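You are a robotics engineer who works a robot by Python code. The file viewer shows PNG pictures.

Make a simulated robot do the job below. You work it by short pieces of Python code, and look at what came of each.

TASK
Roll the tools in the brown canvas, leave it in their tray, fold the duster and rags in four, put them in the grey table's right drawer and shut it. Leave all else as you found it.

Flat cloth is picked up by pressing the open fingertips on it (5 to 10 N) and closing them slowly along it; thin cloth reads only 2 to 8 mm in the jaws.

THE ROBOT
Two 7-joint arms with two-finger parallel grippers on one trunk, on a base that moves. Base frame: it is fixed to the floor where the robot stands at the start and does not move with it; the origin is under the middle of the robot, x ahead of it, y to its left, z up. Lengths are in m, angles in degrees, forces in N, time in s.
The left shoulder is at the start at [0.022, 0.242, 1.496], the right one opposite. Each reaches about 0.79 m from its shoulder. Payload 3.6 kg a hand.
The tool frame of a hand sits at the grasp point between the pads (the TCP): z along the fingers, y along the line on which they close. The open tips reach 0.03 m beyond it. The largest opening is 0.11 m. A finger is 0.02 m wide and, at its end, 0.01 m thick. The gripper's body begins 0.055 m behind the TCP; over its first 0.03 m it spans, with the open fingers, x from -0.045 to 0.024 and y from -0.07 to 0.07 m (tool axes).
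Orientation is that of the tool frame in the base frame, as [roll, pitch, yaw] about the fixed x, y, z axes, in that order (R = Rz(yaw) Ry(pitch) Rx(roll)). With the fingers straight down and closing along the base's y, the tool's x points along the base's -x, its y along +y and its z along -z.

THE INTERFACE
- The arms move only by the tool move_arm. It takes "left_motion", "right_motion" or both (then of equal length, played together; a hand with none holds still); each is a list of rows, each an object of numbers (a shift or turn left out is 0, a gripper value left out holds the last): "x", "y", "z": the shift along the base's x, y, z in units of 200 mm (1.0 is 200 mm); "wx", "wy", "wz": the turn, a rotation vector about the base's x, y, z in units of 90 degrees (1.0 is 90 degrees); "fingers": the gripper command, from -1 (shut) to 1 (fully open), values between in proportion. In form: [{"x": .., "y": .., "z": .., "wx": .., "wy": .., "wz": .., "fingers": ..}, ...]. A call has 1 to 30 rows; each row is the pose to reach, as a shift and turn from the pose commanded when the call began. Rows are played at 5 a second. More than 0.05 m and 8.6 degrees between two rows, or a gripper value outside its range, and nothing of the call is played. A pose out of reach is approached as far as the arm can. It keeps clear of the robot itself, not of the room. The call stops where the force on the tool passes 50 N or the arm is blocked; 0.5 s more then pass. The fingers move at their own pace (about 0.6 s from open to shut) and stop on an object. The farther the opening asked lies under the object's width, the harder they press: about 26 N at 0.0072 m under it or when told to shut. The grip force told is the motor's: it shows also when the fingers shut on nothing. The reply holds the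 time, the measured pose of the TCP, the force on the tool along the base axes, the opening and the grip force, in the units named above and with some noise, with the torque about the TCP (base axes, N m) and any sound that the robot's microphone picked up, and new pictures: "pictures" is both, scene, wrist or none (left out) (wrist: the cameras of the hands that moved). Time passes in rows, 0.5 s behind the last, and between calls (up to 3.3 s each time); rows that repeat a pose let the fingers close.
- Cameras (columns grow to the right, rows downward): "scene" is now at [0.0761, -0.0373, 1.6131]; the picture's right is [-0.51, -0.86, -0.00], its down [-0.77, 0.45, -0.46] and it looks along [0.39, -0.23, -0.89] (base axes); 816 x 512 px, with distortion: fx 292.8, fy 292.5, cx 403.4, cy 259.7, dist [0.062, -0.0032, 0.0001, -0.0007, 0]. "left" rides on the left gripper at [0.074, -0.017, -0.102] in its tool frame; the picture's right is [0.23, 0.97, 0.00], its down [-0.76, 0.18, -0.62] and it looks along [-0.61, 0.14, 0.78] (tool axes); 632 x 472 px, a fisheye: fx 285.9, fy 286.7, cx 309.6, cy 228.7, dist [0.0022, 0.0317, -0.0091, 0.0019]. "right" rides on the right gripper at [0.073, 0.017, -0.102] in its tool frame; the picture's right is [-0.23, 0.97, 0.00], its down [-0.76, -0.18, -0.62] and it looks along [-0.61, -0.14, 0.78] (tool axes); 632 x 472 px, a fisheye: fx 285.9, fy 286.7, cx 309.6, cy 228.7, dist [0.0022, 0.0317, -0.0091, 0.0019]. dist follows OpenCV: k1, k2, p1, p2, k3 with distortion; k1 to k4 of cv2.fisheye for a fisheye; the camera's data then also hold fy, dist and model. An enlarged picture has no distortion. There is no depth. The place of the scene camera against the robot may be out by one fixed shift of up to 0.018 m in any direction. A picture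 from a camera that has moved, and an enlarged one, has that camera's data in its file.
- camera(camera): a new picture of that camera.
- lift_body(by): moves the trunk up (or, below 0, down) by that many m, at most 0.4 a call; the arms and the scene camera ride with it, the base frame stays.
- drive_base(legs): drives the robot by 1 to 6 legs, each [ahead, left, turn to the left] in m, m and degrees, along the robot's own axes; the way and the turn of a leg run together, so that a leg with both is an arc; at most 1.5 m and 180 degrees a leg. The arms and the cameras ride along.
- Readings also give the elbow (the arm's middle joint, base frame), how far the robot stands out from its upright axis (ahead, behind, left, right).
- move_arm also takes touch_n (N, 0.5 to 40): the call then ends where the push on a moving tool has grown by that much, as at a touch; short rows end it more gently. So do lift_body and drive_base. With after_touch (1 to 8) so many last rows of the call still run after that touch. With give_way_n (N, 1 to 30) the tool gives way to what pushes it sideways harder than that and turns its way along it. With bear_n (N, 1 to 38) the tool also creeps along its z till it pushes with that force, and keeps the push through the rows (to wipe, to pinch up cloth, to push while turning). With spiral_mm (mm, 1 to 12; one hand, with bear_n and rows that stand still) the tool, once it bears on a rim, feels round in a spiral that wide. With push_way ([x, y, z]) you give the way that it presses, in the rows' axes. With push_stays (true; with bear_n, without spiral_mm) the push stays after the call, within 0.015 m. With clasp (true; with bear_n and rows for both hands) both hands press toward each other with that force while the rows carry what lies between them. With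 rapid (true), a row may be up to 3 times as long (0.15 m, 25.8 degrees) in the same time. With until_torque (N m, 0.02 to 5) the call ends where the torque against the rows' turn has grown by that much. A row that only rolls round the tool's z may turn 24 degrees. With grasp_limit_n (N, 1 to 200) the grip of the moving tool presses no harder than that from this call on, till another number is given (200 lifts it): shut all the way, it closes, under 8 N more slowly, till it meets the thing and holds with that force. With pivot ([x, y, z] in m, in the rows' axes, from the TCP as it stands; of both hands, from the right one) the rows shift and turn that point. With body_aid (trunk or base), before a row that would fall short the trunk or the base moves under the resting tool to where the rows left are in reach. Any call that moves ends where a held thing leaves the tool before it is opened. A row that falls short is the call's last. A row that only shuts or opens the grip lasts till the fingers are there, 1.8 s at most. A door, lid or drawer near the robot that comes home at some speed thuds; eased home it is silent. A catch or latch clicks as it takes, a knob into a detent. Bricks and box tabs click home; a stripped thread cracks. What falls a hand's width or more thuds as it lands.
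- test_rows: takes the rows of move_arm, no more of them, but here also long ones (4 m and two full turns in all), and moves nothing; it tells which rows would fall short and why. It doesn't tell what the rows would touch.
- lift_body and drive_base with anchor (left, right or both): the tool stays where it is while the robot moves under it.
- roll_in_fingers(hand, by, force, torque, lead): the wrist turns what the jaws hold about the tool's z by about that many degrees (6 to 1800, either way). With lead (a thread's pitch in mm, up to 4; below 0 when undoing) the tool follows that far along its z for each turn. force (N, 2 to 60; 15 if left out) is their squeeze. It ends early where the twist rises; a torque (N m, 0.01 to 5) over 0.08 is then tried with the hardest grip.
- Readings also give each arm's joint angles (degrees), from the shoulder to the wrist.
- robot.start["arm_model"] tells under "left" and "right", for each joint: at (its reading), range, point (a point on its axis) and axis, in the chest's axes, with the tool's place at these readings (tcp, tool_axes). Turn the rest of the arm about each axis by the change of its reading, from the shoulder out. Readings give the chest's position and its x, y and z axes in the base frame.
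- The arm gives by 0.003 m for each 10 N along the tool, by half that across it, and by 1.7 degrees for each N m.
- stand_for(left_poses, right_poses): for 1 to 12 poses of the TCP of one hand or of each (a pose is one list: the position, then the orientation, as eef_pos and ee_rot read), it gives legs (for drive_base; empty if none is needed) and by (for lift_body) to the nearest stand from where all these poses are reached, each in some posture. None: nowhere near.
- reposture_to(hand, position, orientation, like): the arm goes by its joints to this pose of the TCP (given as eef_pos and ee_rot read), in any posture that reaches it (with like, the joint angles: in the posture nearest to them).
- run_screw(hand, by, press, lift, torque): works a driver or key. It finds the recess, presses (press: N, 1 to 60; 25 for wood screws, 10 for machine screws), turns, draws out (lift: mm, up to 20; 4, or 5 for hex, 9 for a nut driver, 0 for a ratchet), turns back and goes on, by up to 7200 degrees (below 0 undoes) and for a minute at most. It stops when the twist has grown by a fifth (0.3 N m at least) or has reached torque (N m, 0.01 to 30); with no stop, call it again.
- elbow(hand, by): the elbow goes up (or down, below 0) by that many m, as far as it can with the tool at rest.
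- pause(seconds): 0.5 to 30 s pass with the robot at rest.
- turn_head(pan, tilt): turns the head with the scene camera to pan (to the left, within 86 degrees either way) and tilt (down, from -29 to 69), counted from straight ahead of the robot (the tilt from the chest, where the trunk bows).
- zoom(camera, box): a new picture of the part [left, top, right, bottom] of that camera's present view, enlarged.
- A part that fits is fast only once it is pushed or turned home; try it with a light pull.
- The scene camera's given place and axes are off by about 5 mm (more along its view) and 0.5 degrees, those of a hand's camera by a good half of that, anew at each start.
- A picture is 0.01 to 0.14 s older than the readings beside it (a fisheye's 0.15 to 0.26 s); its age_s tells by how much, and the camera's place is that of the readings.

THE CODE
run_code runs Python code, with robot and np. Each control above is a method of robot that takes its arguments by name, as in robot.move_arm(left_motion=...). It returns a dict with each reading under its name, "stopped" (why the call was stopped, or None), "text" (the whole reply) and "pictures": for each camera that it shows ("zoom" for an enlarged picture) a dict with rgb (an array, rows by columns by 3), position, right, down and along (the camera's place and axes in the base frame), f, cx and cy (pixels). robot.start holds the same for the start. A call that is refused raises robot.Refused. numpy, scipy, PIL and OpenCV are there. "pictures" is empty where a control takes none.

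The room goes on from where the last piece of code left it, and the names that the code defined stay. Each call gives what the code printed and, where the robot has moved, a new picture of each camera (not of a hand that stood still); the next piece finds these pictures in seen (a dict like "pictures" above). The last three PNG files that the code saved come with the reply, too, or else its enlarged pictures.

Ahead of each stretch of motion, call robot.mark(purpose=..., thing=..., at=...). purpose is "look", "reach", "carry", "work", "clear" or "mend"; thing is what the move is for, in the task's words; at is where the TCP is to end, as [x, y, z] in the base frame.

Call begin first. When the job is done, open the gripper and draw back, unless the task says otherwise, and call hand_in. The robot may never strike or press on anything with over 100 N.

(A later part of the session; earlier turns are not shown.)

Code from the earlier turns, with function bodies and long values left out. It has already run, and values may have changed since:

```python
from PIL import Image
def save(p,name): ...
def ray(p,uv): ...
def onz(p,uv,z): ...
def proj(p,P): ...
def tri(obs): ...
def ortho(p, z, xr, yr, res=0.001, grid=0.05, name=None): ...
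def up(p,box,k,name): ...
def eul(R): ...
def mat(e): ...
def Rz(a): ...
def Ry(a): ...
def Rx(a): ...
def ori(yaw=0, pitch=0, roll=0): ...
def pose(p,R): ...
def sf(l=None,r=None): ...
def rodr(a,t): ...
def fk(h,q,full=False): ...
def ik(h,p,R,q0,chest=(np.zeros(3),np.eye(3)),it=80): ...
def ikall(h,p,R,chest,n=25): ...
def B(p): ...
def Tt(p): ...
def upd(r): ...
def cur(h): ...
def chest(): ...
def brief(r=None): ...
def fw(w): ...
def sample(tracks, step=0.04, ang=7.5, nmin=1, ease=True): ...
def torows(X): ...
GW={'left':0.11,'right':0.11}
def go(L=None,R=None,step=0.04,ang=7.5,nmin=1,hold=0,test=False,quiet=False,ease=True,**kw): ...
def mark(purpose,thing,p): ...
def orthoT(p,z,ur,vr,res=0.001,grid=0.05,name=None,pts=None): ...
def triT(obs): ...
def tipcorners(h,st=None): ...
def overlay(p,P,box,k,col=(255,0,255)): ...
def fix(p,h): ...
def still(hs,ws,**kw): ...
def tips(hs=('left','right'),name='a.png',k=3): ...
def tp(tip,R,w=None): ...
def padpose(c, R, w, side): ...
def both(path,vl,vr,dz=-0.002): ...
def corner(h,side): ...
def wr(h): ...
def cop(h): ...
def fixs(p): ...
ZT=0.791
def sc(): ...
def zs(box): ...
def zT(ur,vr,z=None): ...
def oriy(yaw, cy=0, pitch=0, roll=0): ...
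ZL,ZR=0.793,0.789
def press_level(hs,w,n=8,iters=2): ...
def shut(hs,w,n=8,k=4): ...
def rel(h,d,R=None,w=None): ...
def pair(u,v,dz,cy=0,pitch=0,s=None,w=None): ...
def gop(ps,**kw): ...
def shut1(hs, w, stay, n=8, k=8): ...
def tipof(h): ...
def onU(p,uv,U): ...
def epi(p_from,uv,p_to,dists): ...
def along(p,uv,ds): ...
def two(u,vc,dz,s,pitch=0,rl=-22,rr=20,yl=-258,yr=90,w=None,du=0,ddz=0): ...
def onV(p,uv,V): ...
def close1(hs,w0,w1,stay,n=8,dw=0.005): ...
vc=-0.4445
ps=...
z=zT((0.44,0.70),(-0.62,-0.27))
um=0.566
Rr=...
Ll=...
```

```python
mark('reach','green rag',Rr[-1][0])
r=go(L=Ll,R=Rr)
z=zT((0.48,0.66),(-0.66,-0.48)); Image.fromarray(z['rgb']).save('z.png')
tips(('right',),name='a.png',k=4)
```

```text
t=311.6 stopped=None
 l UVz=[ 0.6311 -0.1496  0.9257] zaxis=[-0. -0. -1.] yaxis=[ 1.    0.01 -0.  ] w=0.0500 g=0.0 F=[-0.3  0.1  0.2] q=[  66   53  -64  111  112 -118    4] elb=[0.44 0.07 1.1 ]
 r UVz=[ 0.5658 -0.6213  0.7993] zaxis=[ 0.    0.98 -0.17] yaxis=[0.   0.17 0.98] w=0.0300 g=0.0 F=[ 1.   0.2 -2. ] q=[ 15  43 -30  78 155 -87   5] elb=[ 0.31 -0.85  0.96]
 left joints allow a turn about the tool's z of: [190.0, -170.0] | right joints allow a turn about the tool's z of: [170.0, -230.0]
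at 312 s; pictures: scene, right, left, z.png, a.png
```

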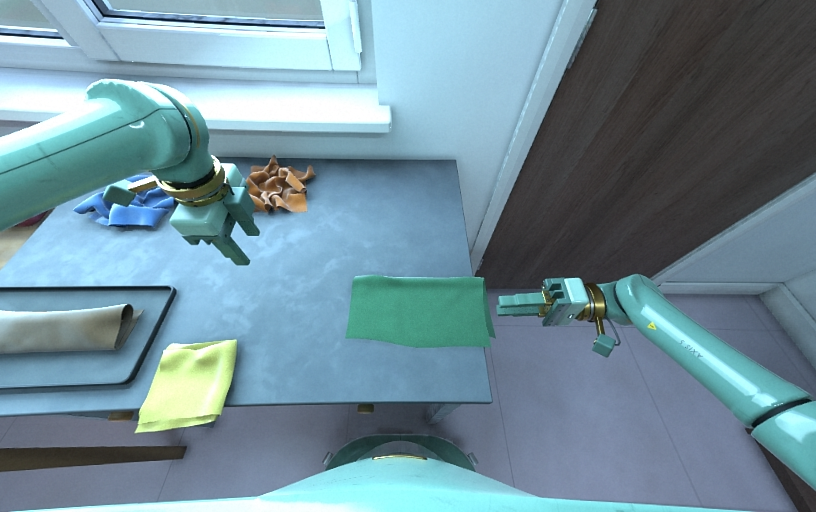

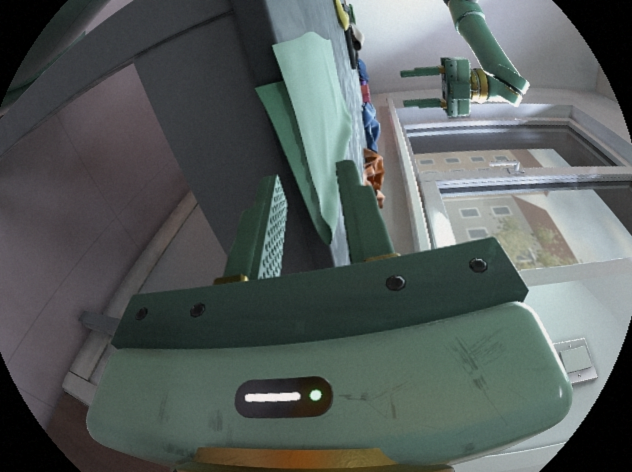

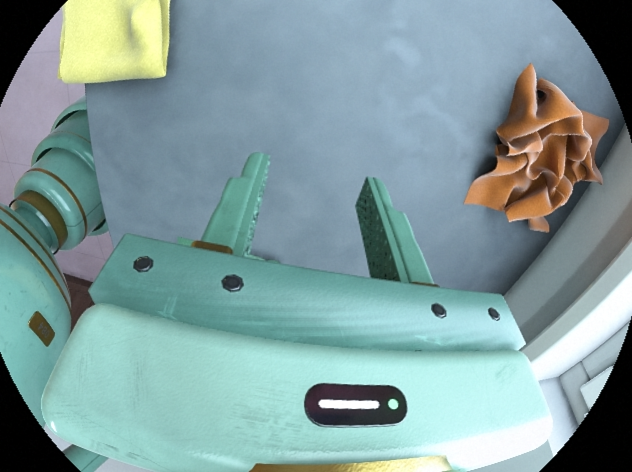

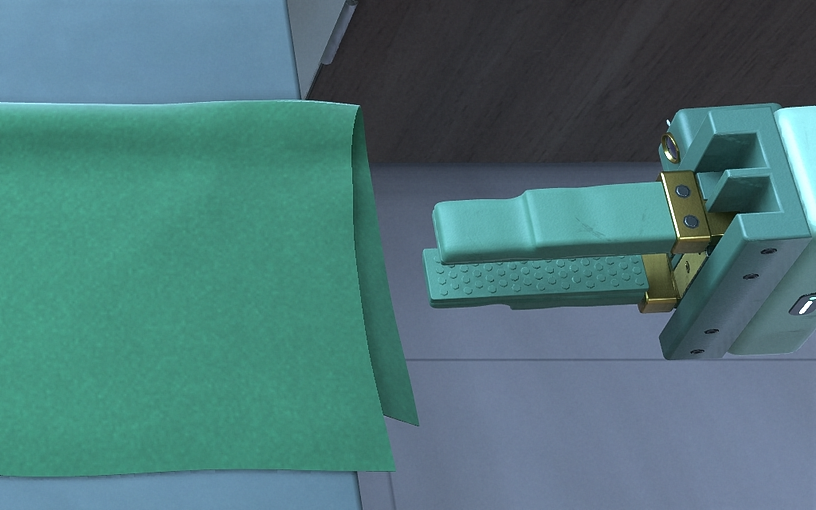

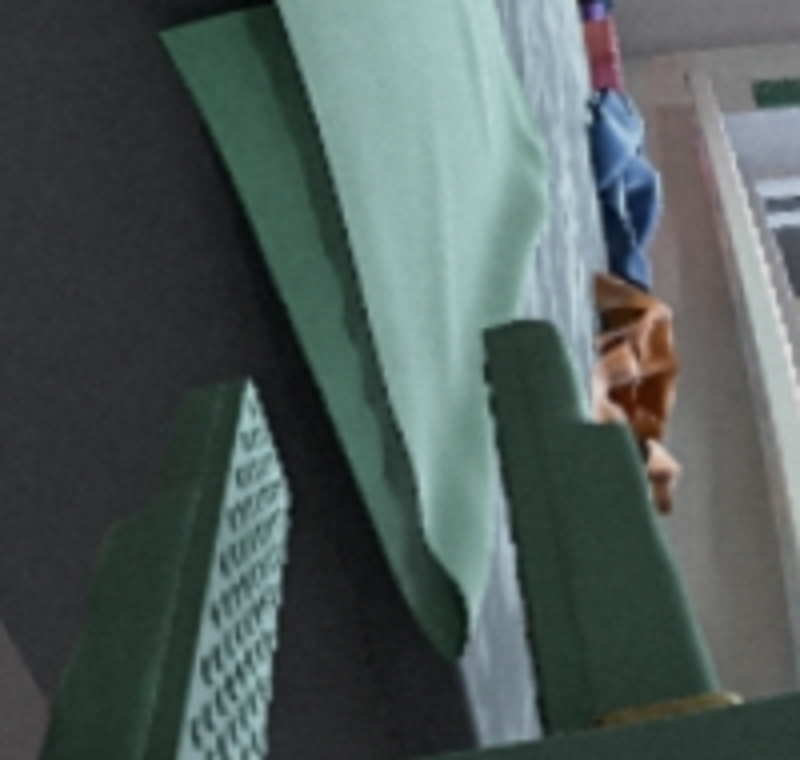

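```python
g=tp([um,-0.5575,0.7925],ori(0,0,80),0.03)
mark('reach','green rag',g[0])
r=go(R=[g],step=0.012,nmin=3)
r=still(['right'],[0.018,0.006,0,0]); brief(r)
z=zT((0.48,0.66),(-0.66,-0.48)); Image.fromarray(z['rgb']).save('z.png')
tips(('right',),name='a.png',k=4)
```

```text
t=312.8 stopped=None
 l UVz=[ 0.6304 -0.15    0.9249] zaxis=[-0.01 -0.   -1.  ] yaxis=[ 1.    0.01 -0.01] w=0.0500 g=0.0 F=[-0.1  0.2  0.2] q=[  66   52  -64  111  112 -118    4] elb=[0.44 0.07 1.1 ]
 r UVz=[ 0.5665 -0.5877  0.7983] zaxis=[ 0.    0.98 -0.18] yaxis=[-0.    0.18  0.98] w=0.0300 g=0.1 F=[ 1.   0.5 -1.8] q=[ 14  38 -28  81 148 -84   8] elb=[ 0.31 -0.83  0.95]
 right joints allow a turn about the tool's z of: [180.0, -230.0]
t=314.0 stopped=None
 l UVz=[ 0.6303 -0.15    0.925 ] zaxis=[-0.01 -0.   -1.  ] yaxis=[ 1.    0.01 -0.01] w=0.0500 g=0.1 F=[-0.2  0.3  0.3] q=[  66   53  -64  111  112 -118    4] elb=[0.44 0.07 1.1 ]
 r UVz=[ 0.566  -0.5874  0.7983] zaxis=[ 0.    0.98 -0.18] yaxis=[0.   0.18 0.98] w=0.0022 g=26.0 F=[ 0.9  0.4 -2.1] q=[ 14  38 -28  81 148 -84   8] elb=[ 0.3  -0.83  0.95]
 right joints allow a turn about the tool's z of: [180.0, -230.0]
at 314 s; pictures: scene, right, z.png, a.png
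```

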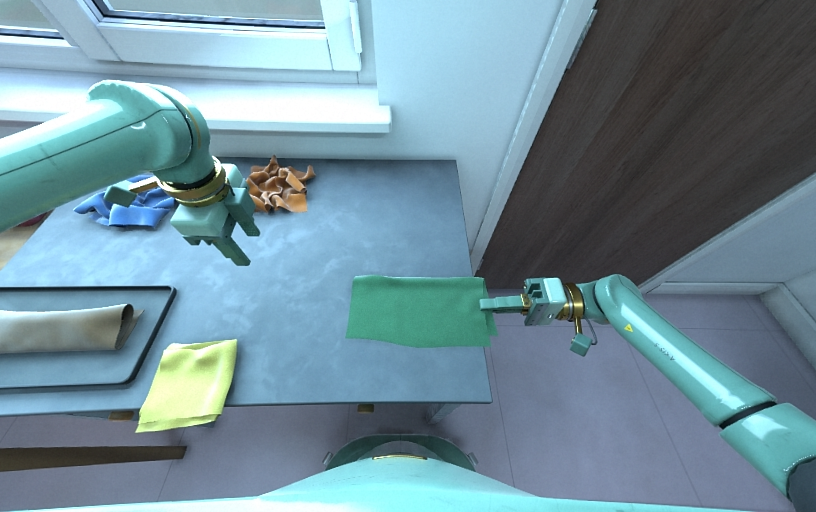

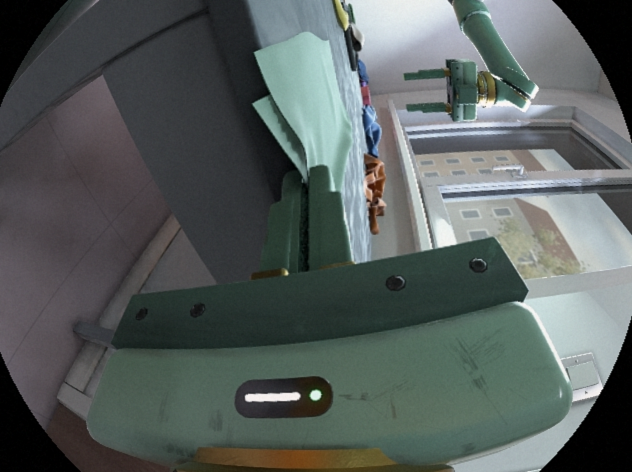

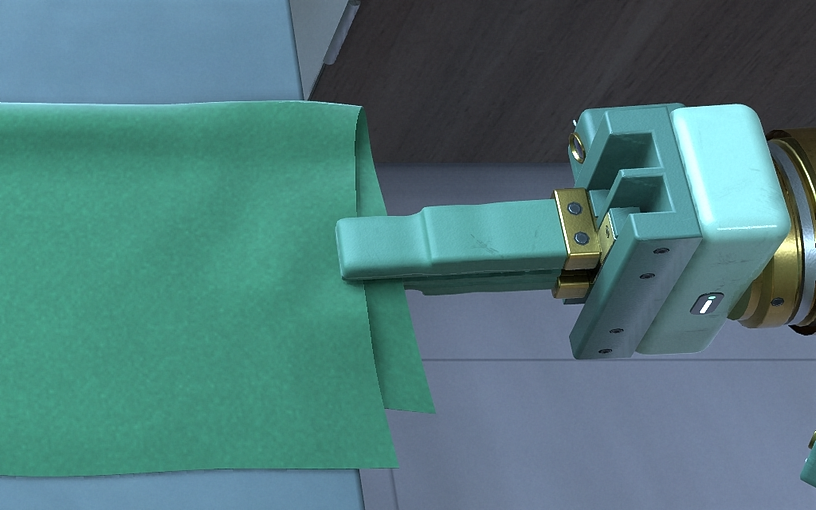

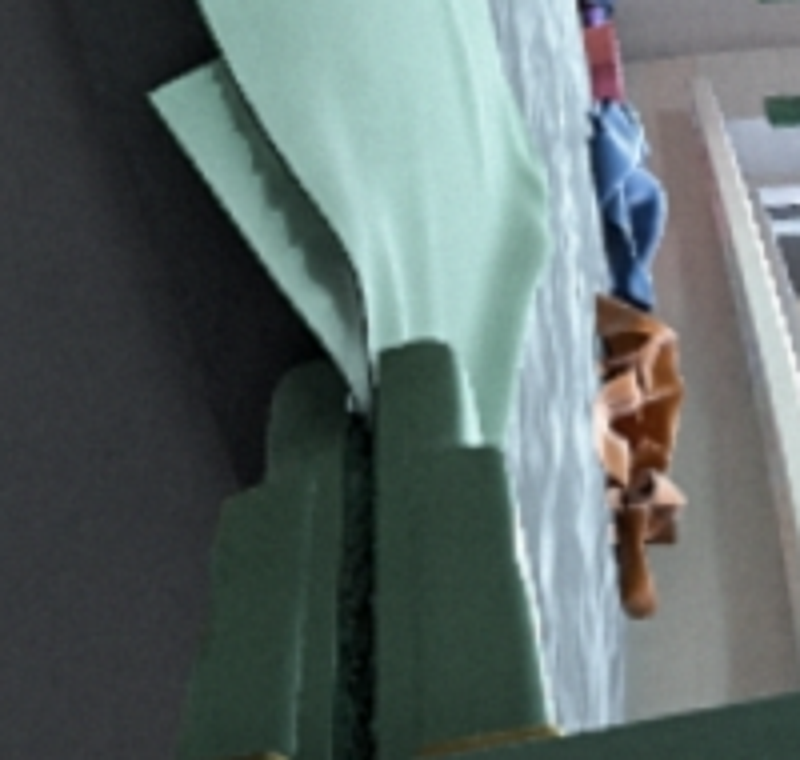

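```python
ARC=[(-0.553,.022,68),(-0.535,.06,52),(-0.50,.094,35),(-0.45,.107,15),(-0.40,.092,-5),(-0.368,.06,-18),(-0.356,.038,-20),(-0.342,.018,-22)]
def arc2(um,vend,v0=-0.5575,u1=None):
    s=(vend-v0)/(0.2155); W=[]
    for i,(v,dz,ro) in enumerate(ARC):
        f=(v+0.5575)/0.2155
        W.append(tp([um if u1 is None else um+(u1-um)*f,v0+(v+0.5575)*s,ZR+(dz*s if 0<i<len(ARC)-1 else dz)],ori(0,0,ro),0.0))
    return W
W=arc2(um,-0.323)
t=go(R=W,step=0.022,test=True)
```

```text
20 rows: every row is in reach
at 314 s; pictures: scene
```

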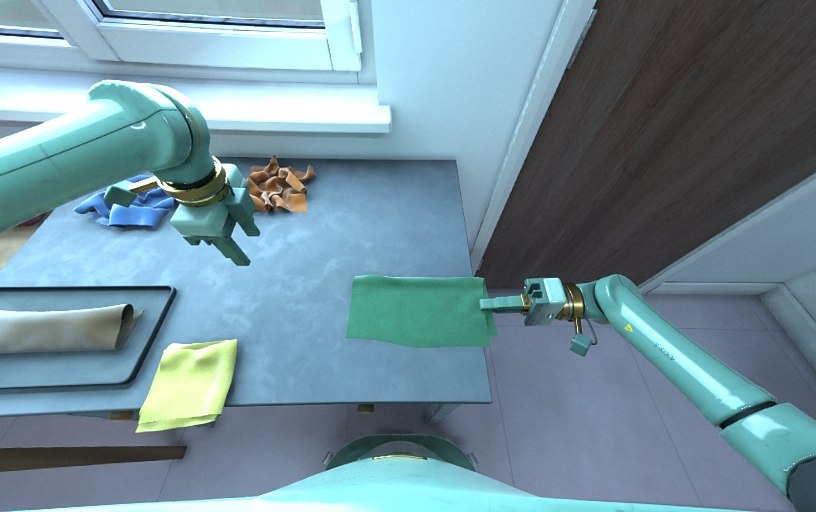

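```python
mark('work','green rag',W[-1][0])
Ll=[tp([0.63-0.03*f,-0.15+0.075*f,0.895],ori(-90,0),0.05) for f in np.minimum(1,np.arange(1,9)/5)]
r=go(L=Ll,R=W,step=0.022)
z=zT((0.46,0.68),(-0.52,-0.25)); Image.fromarray(z['rgb']).save('z.png')
tips(('right',),name='a.png',k=4)
```

```text
t=319.0 stopped=None
 l UVz=[ 0.5996 -0.0745  0.9254] zaxis=[ 0.01 -0.   -1.  ] yaxis=[ 1.   -0.    0.01] w=0.0500 g=0.1 F=[-0.   0.3  0.3] q=[  60   67  -60  116  111 -111   -9] elb=[0.38 0.11 1.12]
 r UVz=[ 0.5658 -0.3119  0.8348] zaxis=[-0.   -0.38 -0.93] yaxis=[ 0.    0.93 -0.38] w=0.0022 g=25.8 F=[-0.1 -0.7  0.4] q=[  74  -20  -99   61  113 -126  129] elb=[ 0.51 -0.52  1.08]
 left joints allow a turn about the tool's z of: [170.0, -180.0] | right joints allow a turn about the tool's z of: [50.0, -250.0]
at 319 s; pictures: scene, right, left, z.png, a.png
```

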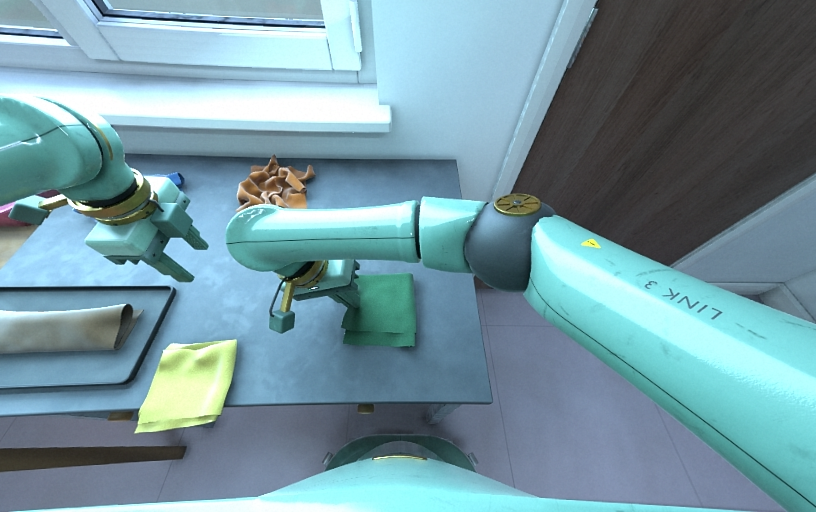

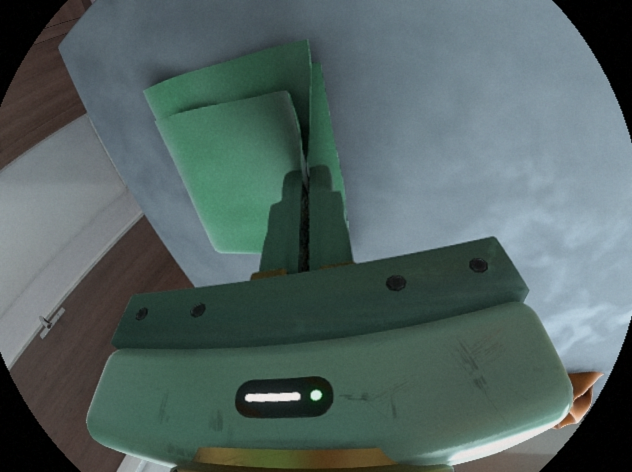

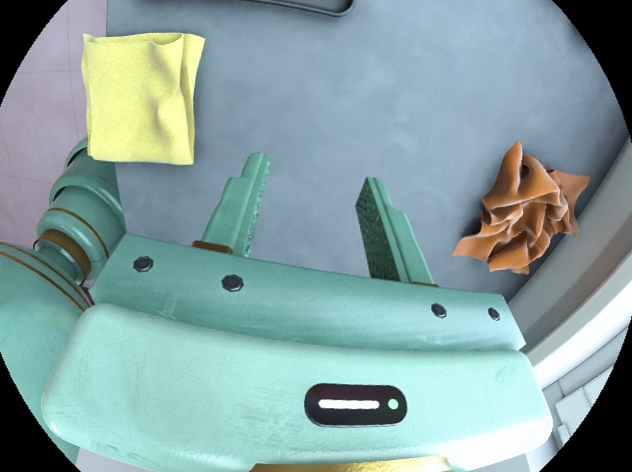

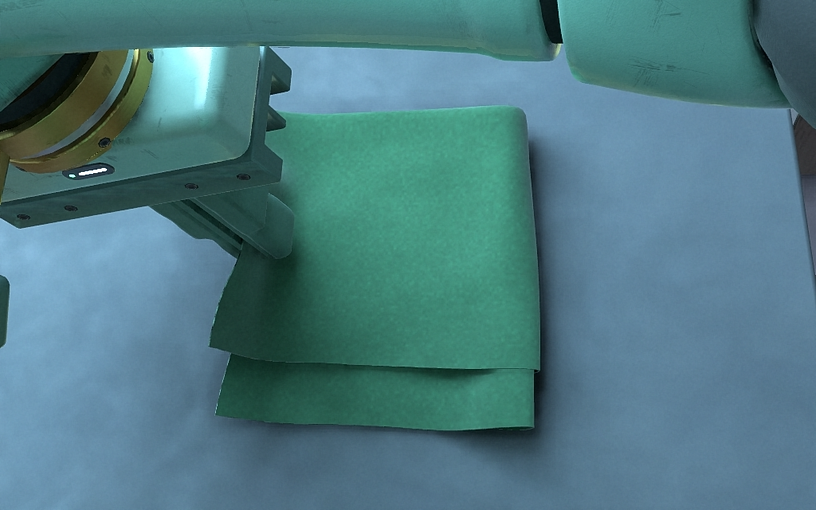

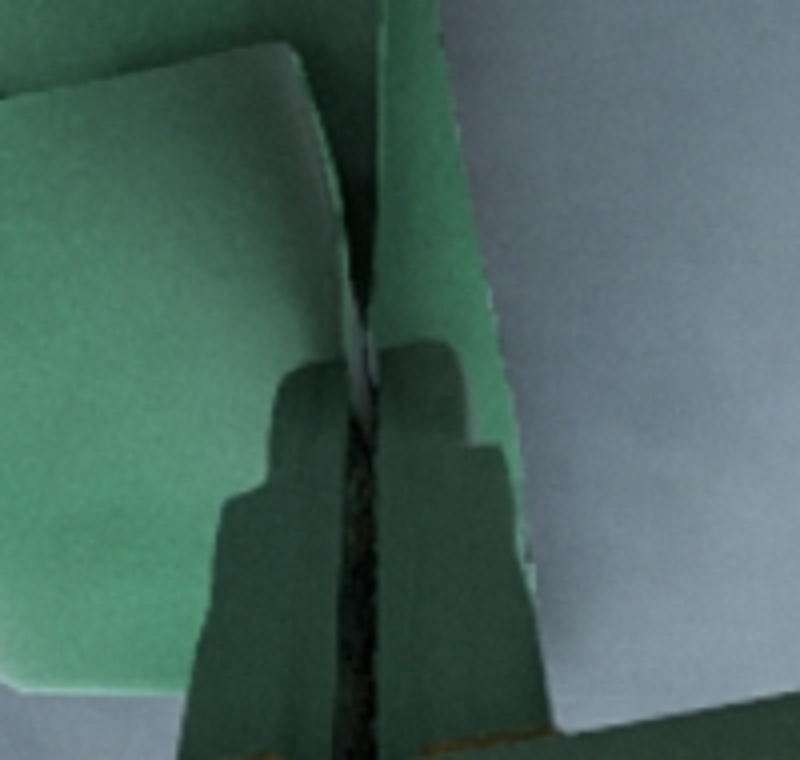

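```python
W=[tp([um,-0.322,ZR+0.020],ori(0,0,-22),0.008),tp([um,-0.319,ZR+0.023],ori(0,0,-22),0.016),tp([um,-0.305,ZR+0.036],ori(0,0,-21),0.016),tp([um,-0.296,ZR+0.06],ori(0,0,-16),0.018),tp([um,-0.33,ZR+0.10],ori(10,0,-4),0.02),tp([um+0.02,-0.44,ZR+0.12],ori(30,0,10),0.03),tp([um+0.04,-0.52,ZR+0.12],ori(45,0,12),0.03)]
mark('clear','green rag',W[-1][0])
r=go(R=W[:4],step=0.012,quiet=True)
r=go(R=W[4:],step=0.04)
z=zT((0.46,0.68),(-0.52,-0.25)); Image.fromarray(z['rgb']).save('z.png')
orthoT(z,ZT+0.006,(0.46,0.68),(-0.50,-0.26),res=0.0004,grid=0.02,name='o.png');
```

```text
t=322.9 stopped=None
 l UVz=[ 0.5995 -0.0747  0.9257] zaxis=[ 0.01 -0.   -1.  ] yaxis=[ 1.   -0.    0.01] w=0.0500 g=0.1 F=[-0.1  0.3  0.3] q=[  60   67  -60  116  111 -111   -9] elb=[0.38 0.11 1.12]
 r UVz=[ 0.6056 -0.5272  0.9381] zaxis=[ 0.    0.21 -0.98] yaxis=[-0.71  0.69  0.14] w=0.0300 g=0.2 F=[ 0.1  0.1 -0.1] q=[  61   36  -59  116  111 -119   64] elb=[ 0.48 -0.81  1.05]
 right joints allow a turn about the tool's z of: [110.0, -250.0]
at 323 s; pictures: scene, right, z.png, o.png
```

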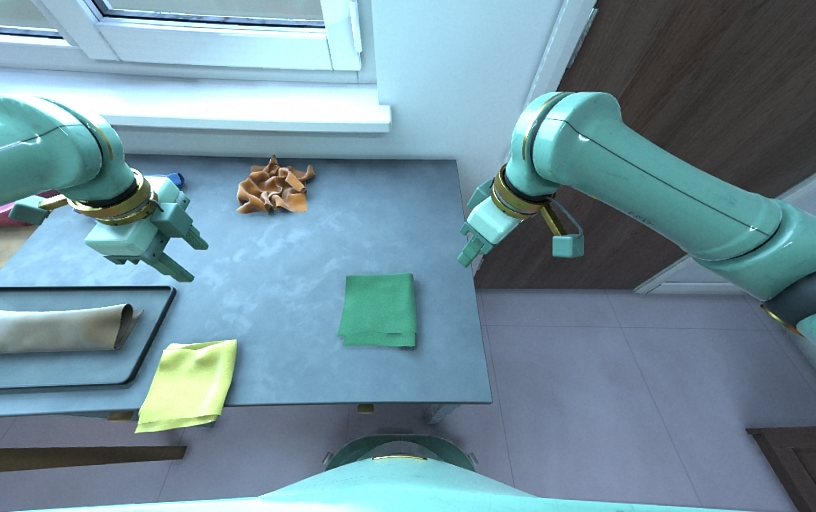

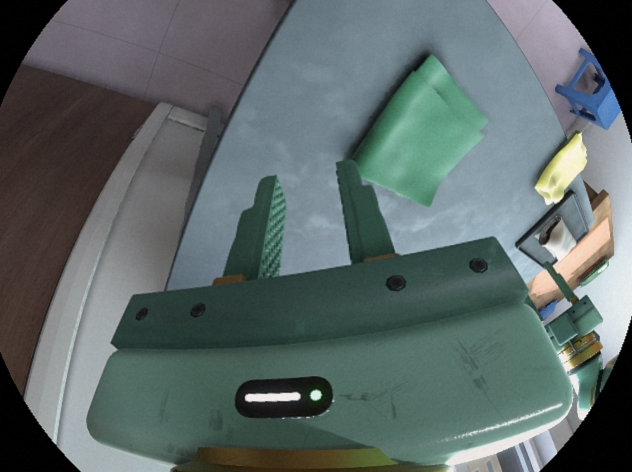

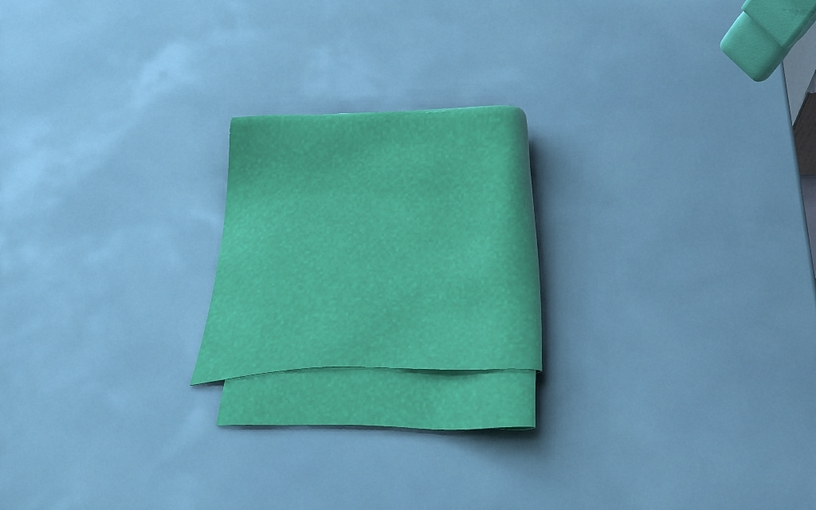

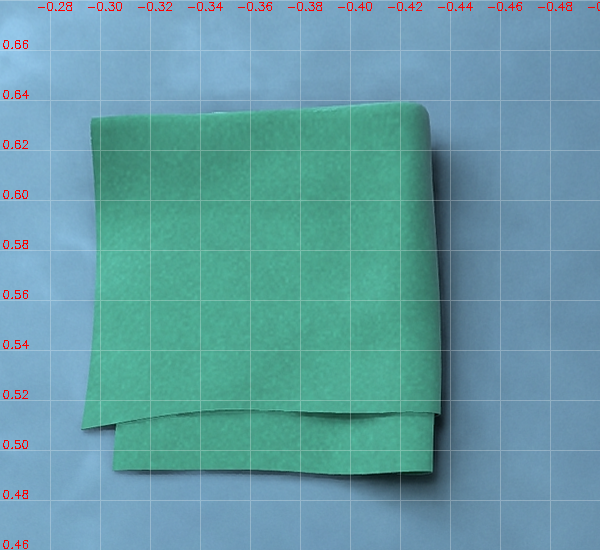

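```python
W=[tp([0.585,-0.22,0.875],ori(-90),0.05),tp([0.569,-0.32,0.84],ori(-90),0.05),tp([0.568,-0.335,0.812],ori(-90),0.05)]
mark('reach','green rag',tp([0.568,-0.335,0.797],ori(-90))[0])
r=go(L=W,quiet=True)
r=go(L=[tp([0.568,-0.335,0.793],ori(-90),0.05)],step=0.006,touch_n=2.5)
print(tipof('left'))
```

```text
t=326.9 stopped=stopped in row 5 (left hand): the force on the tool changed by as much as was asked; the commanded pose now lies on the row's line, as far along as the tool got
 l UVz=[ 0.5685 -0.3346  0.8248] zaxis=[-0. -0. -1.] yaxis=[ 1.    0.01 -0.  ] w=0.0500 g=0.0 F=[-0.2  0.5  2. ] q=[  57   26  -77  108   92 -116   26] elb=[ 0.48 -0.06  1.01]
 r UVz=[ 0.6059 -0.5268  0.9385] zaxis=[ 0.    0.21 -0.98] yaxis=[-0.71  0.69  0.14] w=0.0300 g=0.1 F=[ 0.2 -0.3 -0.2] q=[  62   36  -60  116  111 -119   65] elb=[ 0.48 -0.81  1.05]
 left joints allow a turn about the tool's z of: [190.0, -140.0] | stopped in row 5 (left hand): the force on the tool changed by as much as was asked; the commanded pose now lies on the row's line, as far along as the tool got
[ 0.5684 -0.3347  0.7948]
at 327 s; pictures: scene, left
```

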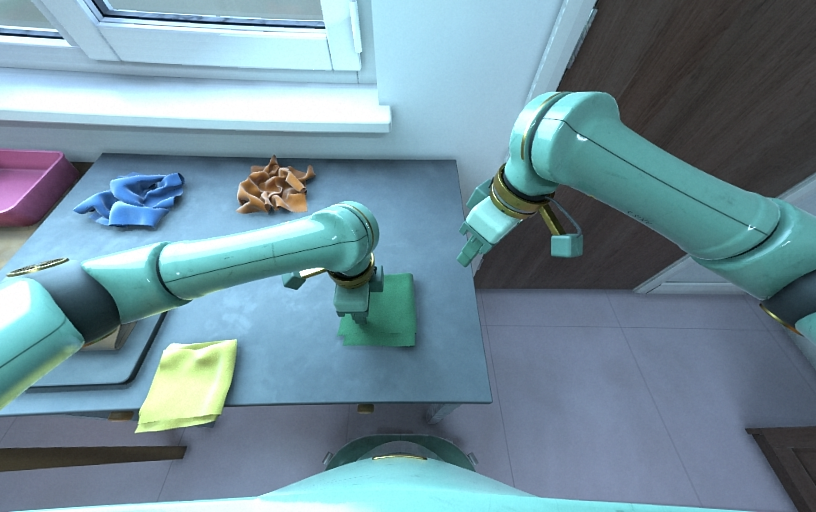

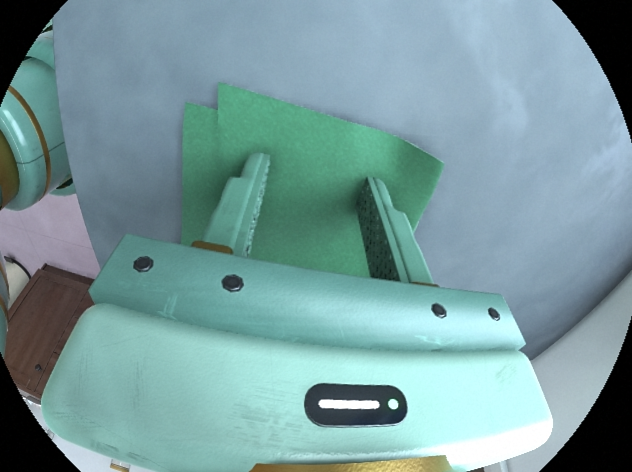

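```python
W=[rel('left',[-0.062,0.072,0],ori(-90)),rel('left',[-0.124,0.135,0],ori(-90))]
t=go(L=W,step=0.016,test=True)
if 'every row' in t['text']:
    mark('carry','green rag',W[-1][0])
    r=go(L=W,step=0.016,bear_n=3.5)
z=zT((0.33,0.58),(-0.36,0.02)); Image.fromarray(z['rgb']).save('z.png')
```

```text
13 rows: every row is in reach
t=329.9 stopped=None
 l UVz=[ 0.4447 -0.1999  0.8242] zaxis=[ 0. -0. -1.] yaxis=[ 1. -0.  0.] w=0.0500 g=0.0 F=[ 0.8 -0.4  3.9] q=[  44   57  -79  139   80 -107   24] elb=[0.37 0.08 1.04]
 r UVz=[ 0.6059 -0.5268  0.9385] zaxis=[ 0.    0.21 -0.98] yaxis=[-0.71  0.69  0.14] w=0.0300 g=0.0 F=[ 0.1 -0.2 -0.1] q=[  62   36  -60  116  111 -119   65] elb=[ 0.48 -0.81  1.05]
 left joints allow a turn about the tool's z of: [200.0, -150.0]
at 330 s; pictures: scene, left, z.png
```

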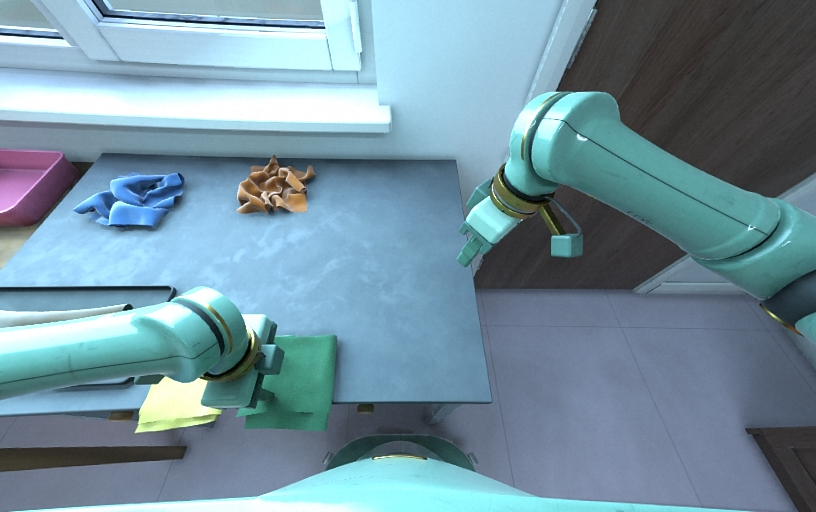

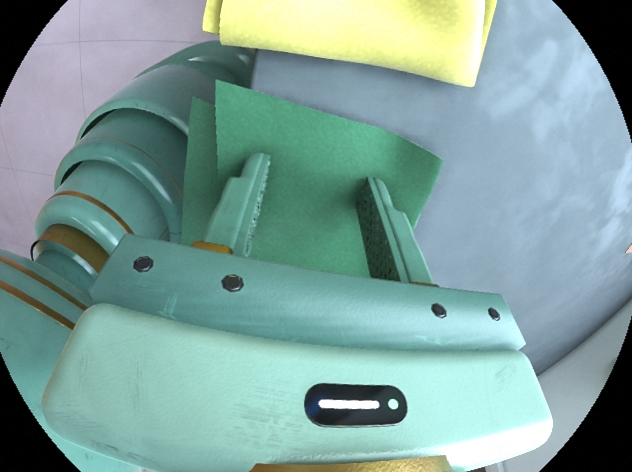

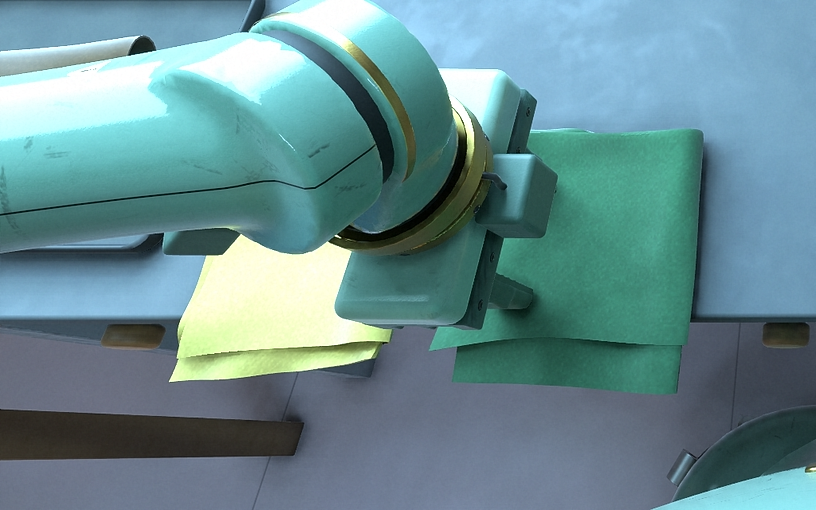

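```python
r=go(L=[rel('left',[-0.005,0.001,0],ori(-90))],nmin=2,bear_n=3.5,quiet=True)
z=zT((0.77,1.0),(-0.23,0.03)); Image.fromarray(z['rgb']).resize((1632,1024),Image.BICUBIC).save('z.png'); zo=z
orthoT(z,ZT+0.003,(0.76,1.02),(-0.24,0.03),res=0.0003,grid=0.02,name='o.png');
```

```text
at 331 s; pictures: scene, left, z.png, o.png
```

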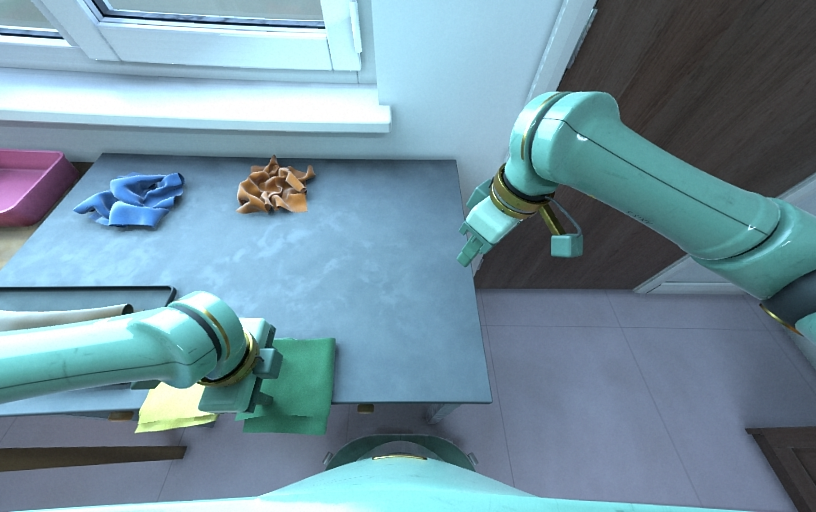

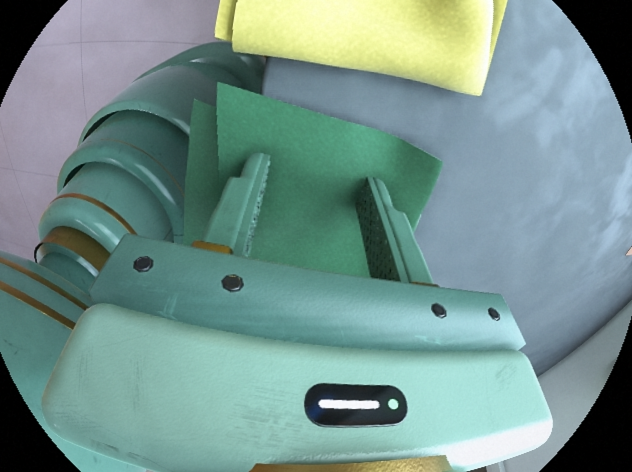

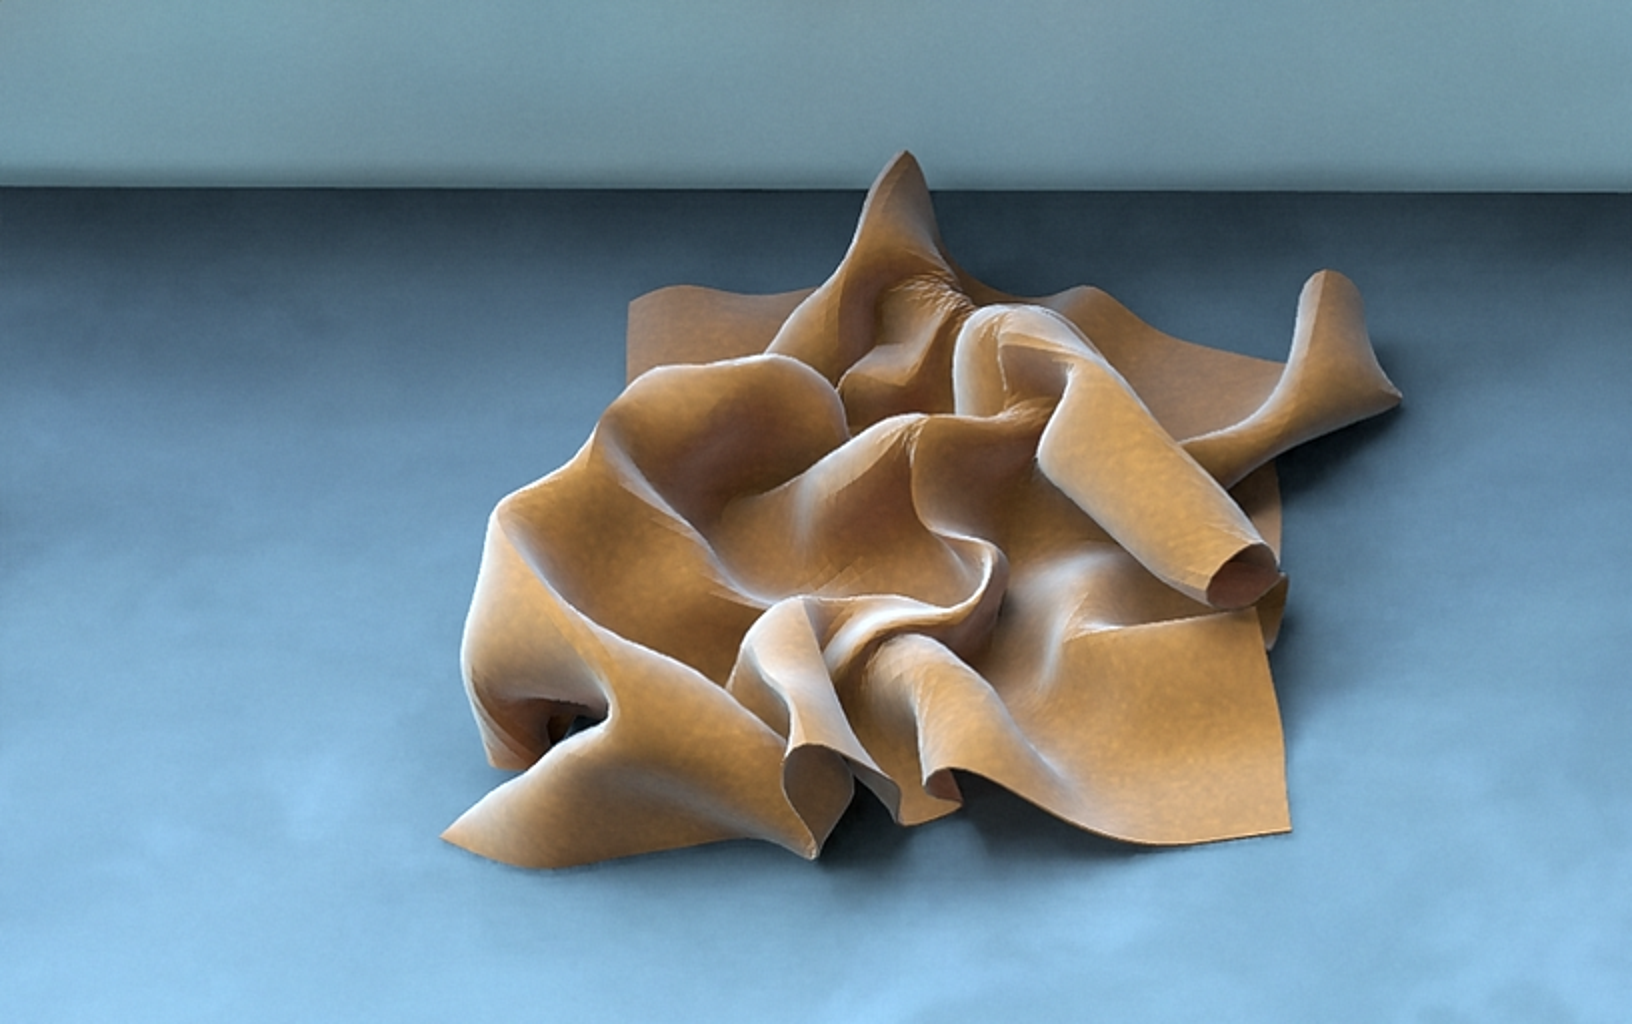

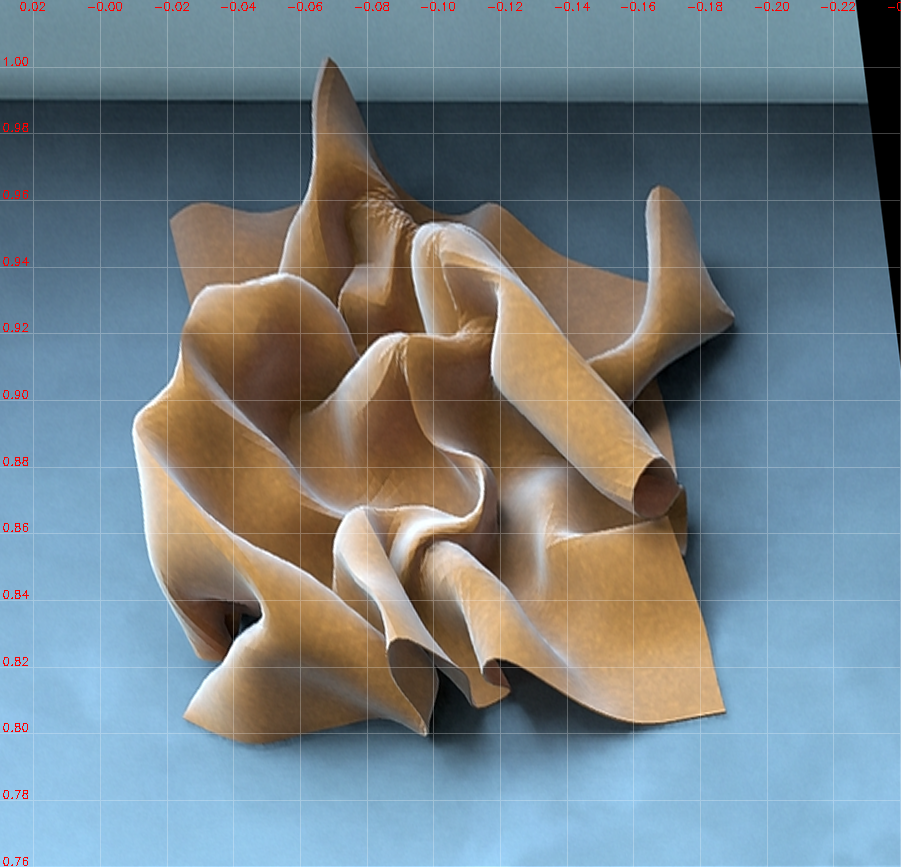

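```python
print(tipof('left'))
W=[tp([0.441,-0.199,0.815],ori(-90),0.05),tp([0.48,-0.185,0.865],ori(-85,-2),0.045),tp([0.66,-0.10,0.885],ori(-58,-10),0.04),tp([0.795,-0.03,0.865],ori(-40,-18),0.04)]
t=go(L=W,test=True)
t=go(L=W+[tp([0.82,-0.04,0.795],ori(-40,-18),0.04)],test=True)
t=go(L=W+[tp([0.82,-0.04,0.795],ori(-40,-8),0.04)],test=True)
```

```text
[ 0.4397 -0.1986  0.7939]
12 rows: every row is in reach
14 rows: every row is in reach
14 rows: every row is in reach
at 331 s; pictures: scene
```

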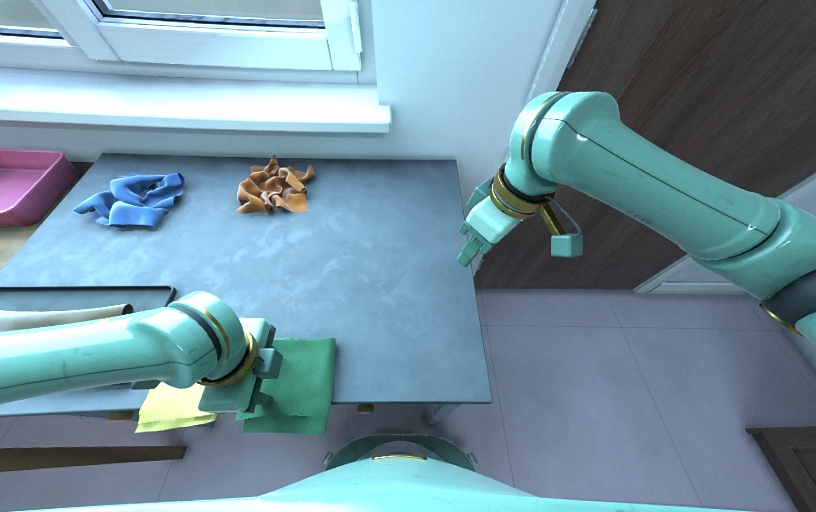

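```python
W=[tp([0.441,-0.199,0.815],ori(-90),0.05),tp([0.48,-0.185,0.865],ori(-85,-2),0.045),tp([0.66,-0.10,0.885],ori(-58,-10),0.04),tp([0.785,-0.025,0.855],ori(-40,-18),0.04)]
mark('reach','orange rag',W[-1][0])
r=go(L=W)
pl=wr('left')
z=robot.zoom(camera='left',box=[200,60,480,270])['pictures']['zoom']; zl=fix(z,'left'); Image.fromarray(z['rgb']).resize((z['rgb'].shape[1]*2,z['rgb'].shape[0]*2),Image.BICUBIC).save('z.png'); print(z['rgb'].shape)
```

```text
t=333.6 stopped=None
 l UVz=[ 0.7758 -0.0244  0.883 ] zaxis=[ 0.31 -0.   -0.95] yaxis=[0.61 0.77 0.19] w=0.0414 g=0.0 F=[-0.1 -0.2  0.3] q=[ 62  50 -57  78  86 -86   8] elb=[0.44 0.06 1.08]
 r UVz=[ 0.6061 -0.5266  0.9386] zaxis=[ 0.    0.21 -0.98] yaxis=[-0.71  0.69  0.14] w=0.0300 g=0.1 F=[ 0.1 -0.3 -0.1] q=[  62   36  -60  116  111 -119   65] elb=[ 0.48 -0.81  1.05]
 left joints allow a turn about the tool's z of: [180.0, -160.0]
(632, 632, 3)
at 334 s; pictures: scene, left, z.png
```

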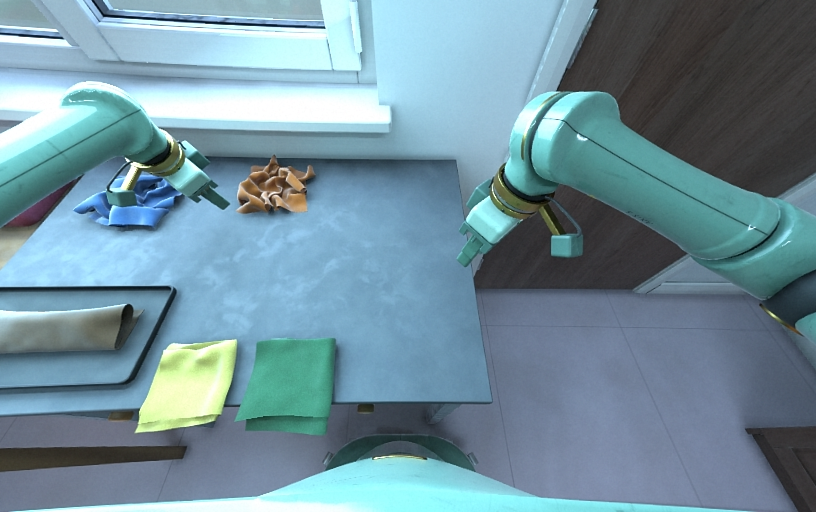

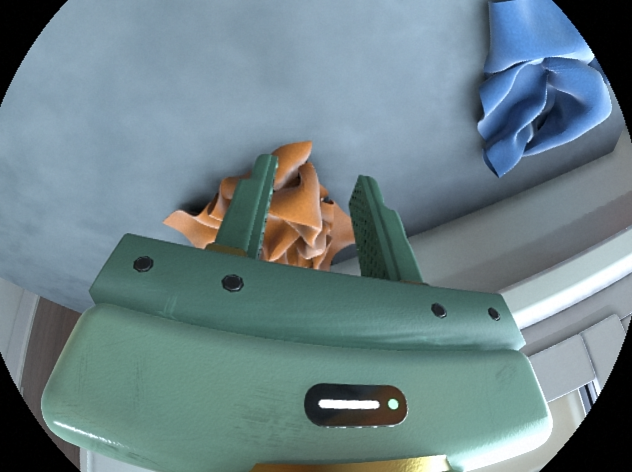

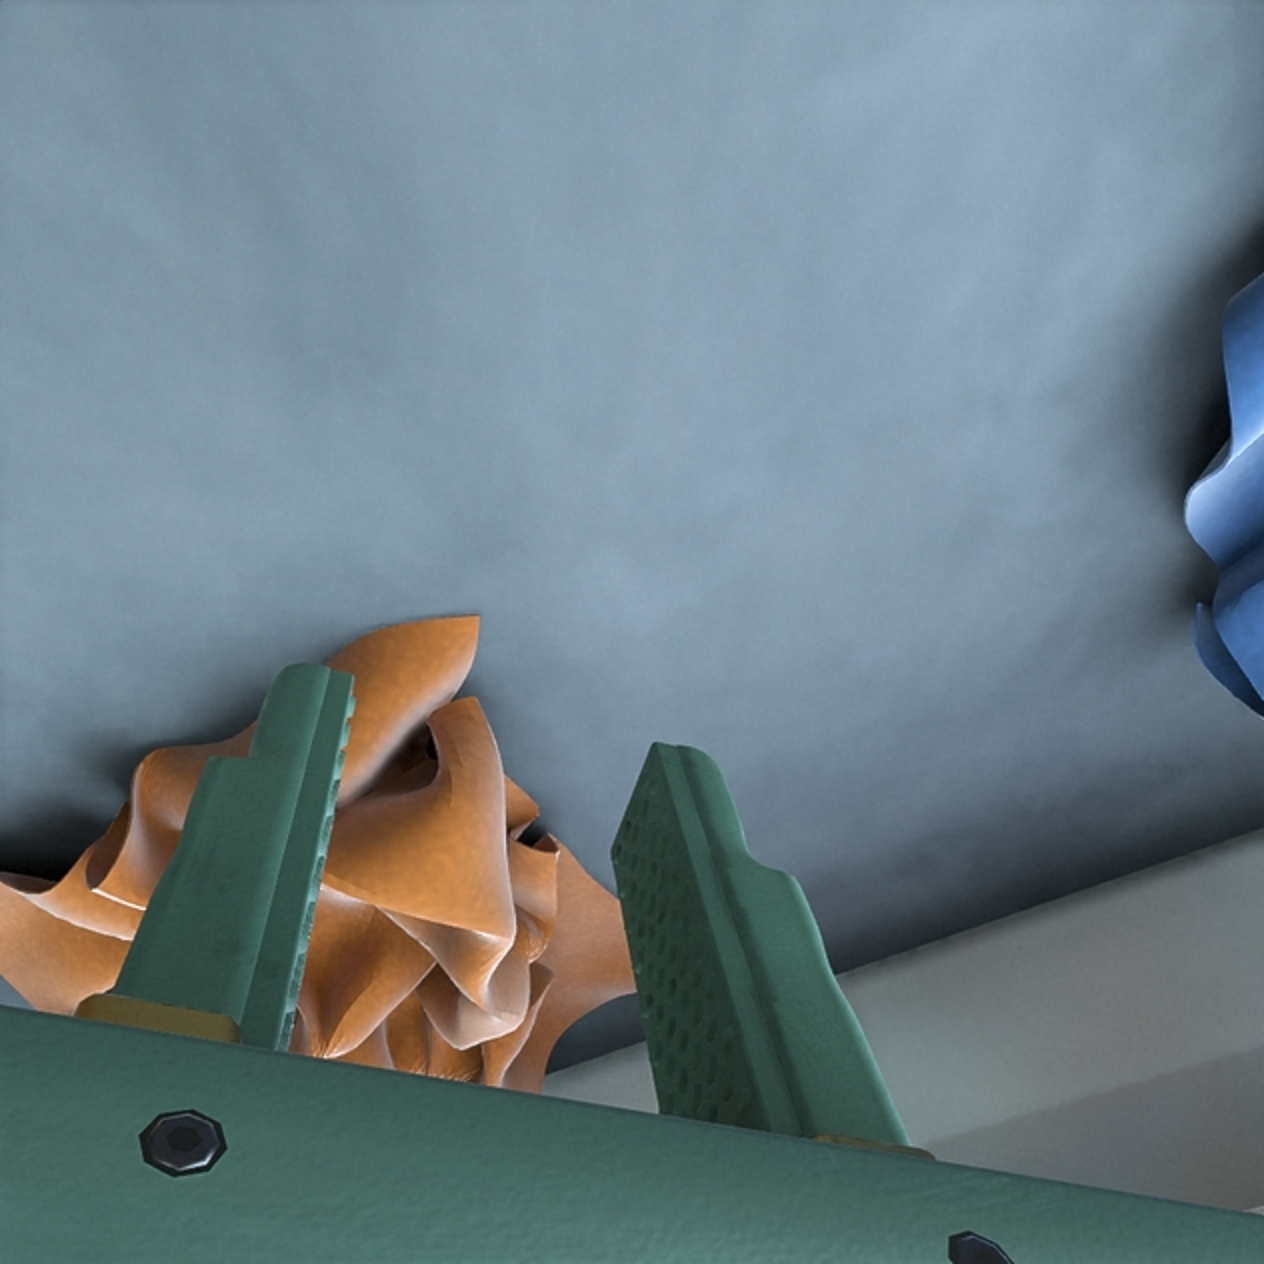

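```python
print(tipof('left'),GW)
z=robot.zoom(camera='left',box=[255,120,355,220])['pictures']['zoom']; zl=fix(z,'left'); Image.fromarray(z['rgb']).resize((1264,1264),Image.BICUBIC).save('zl.png'); print(z['rgb'].shape)
zo=zT((0.785,0.875),(-0.12,-0.0)); Image.fromarray(zo['rgb']).resize((1632,1024),Image.BICUBIC).save('z.png')
```

```text
[ 0.785  -0.0245  0.8544] {'left': 0.04, 'right': 0.03}
(632, 632, 3)
at 334 s; pictures: zl.png, z.png
```

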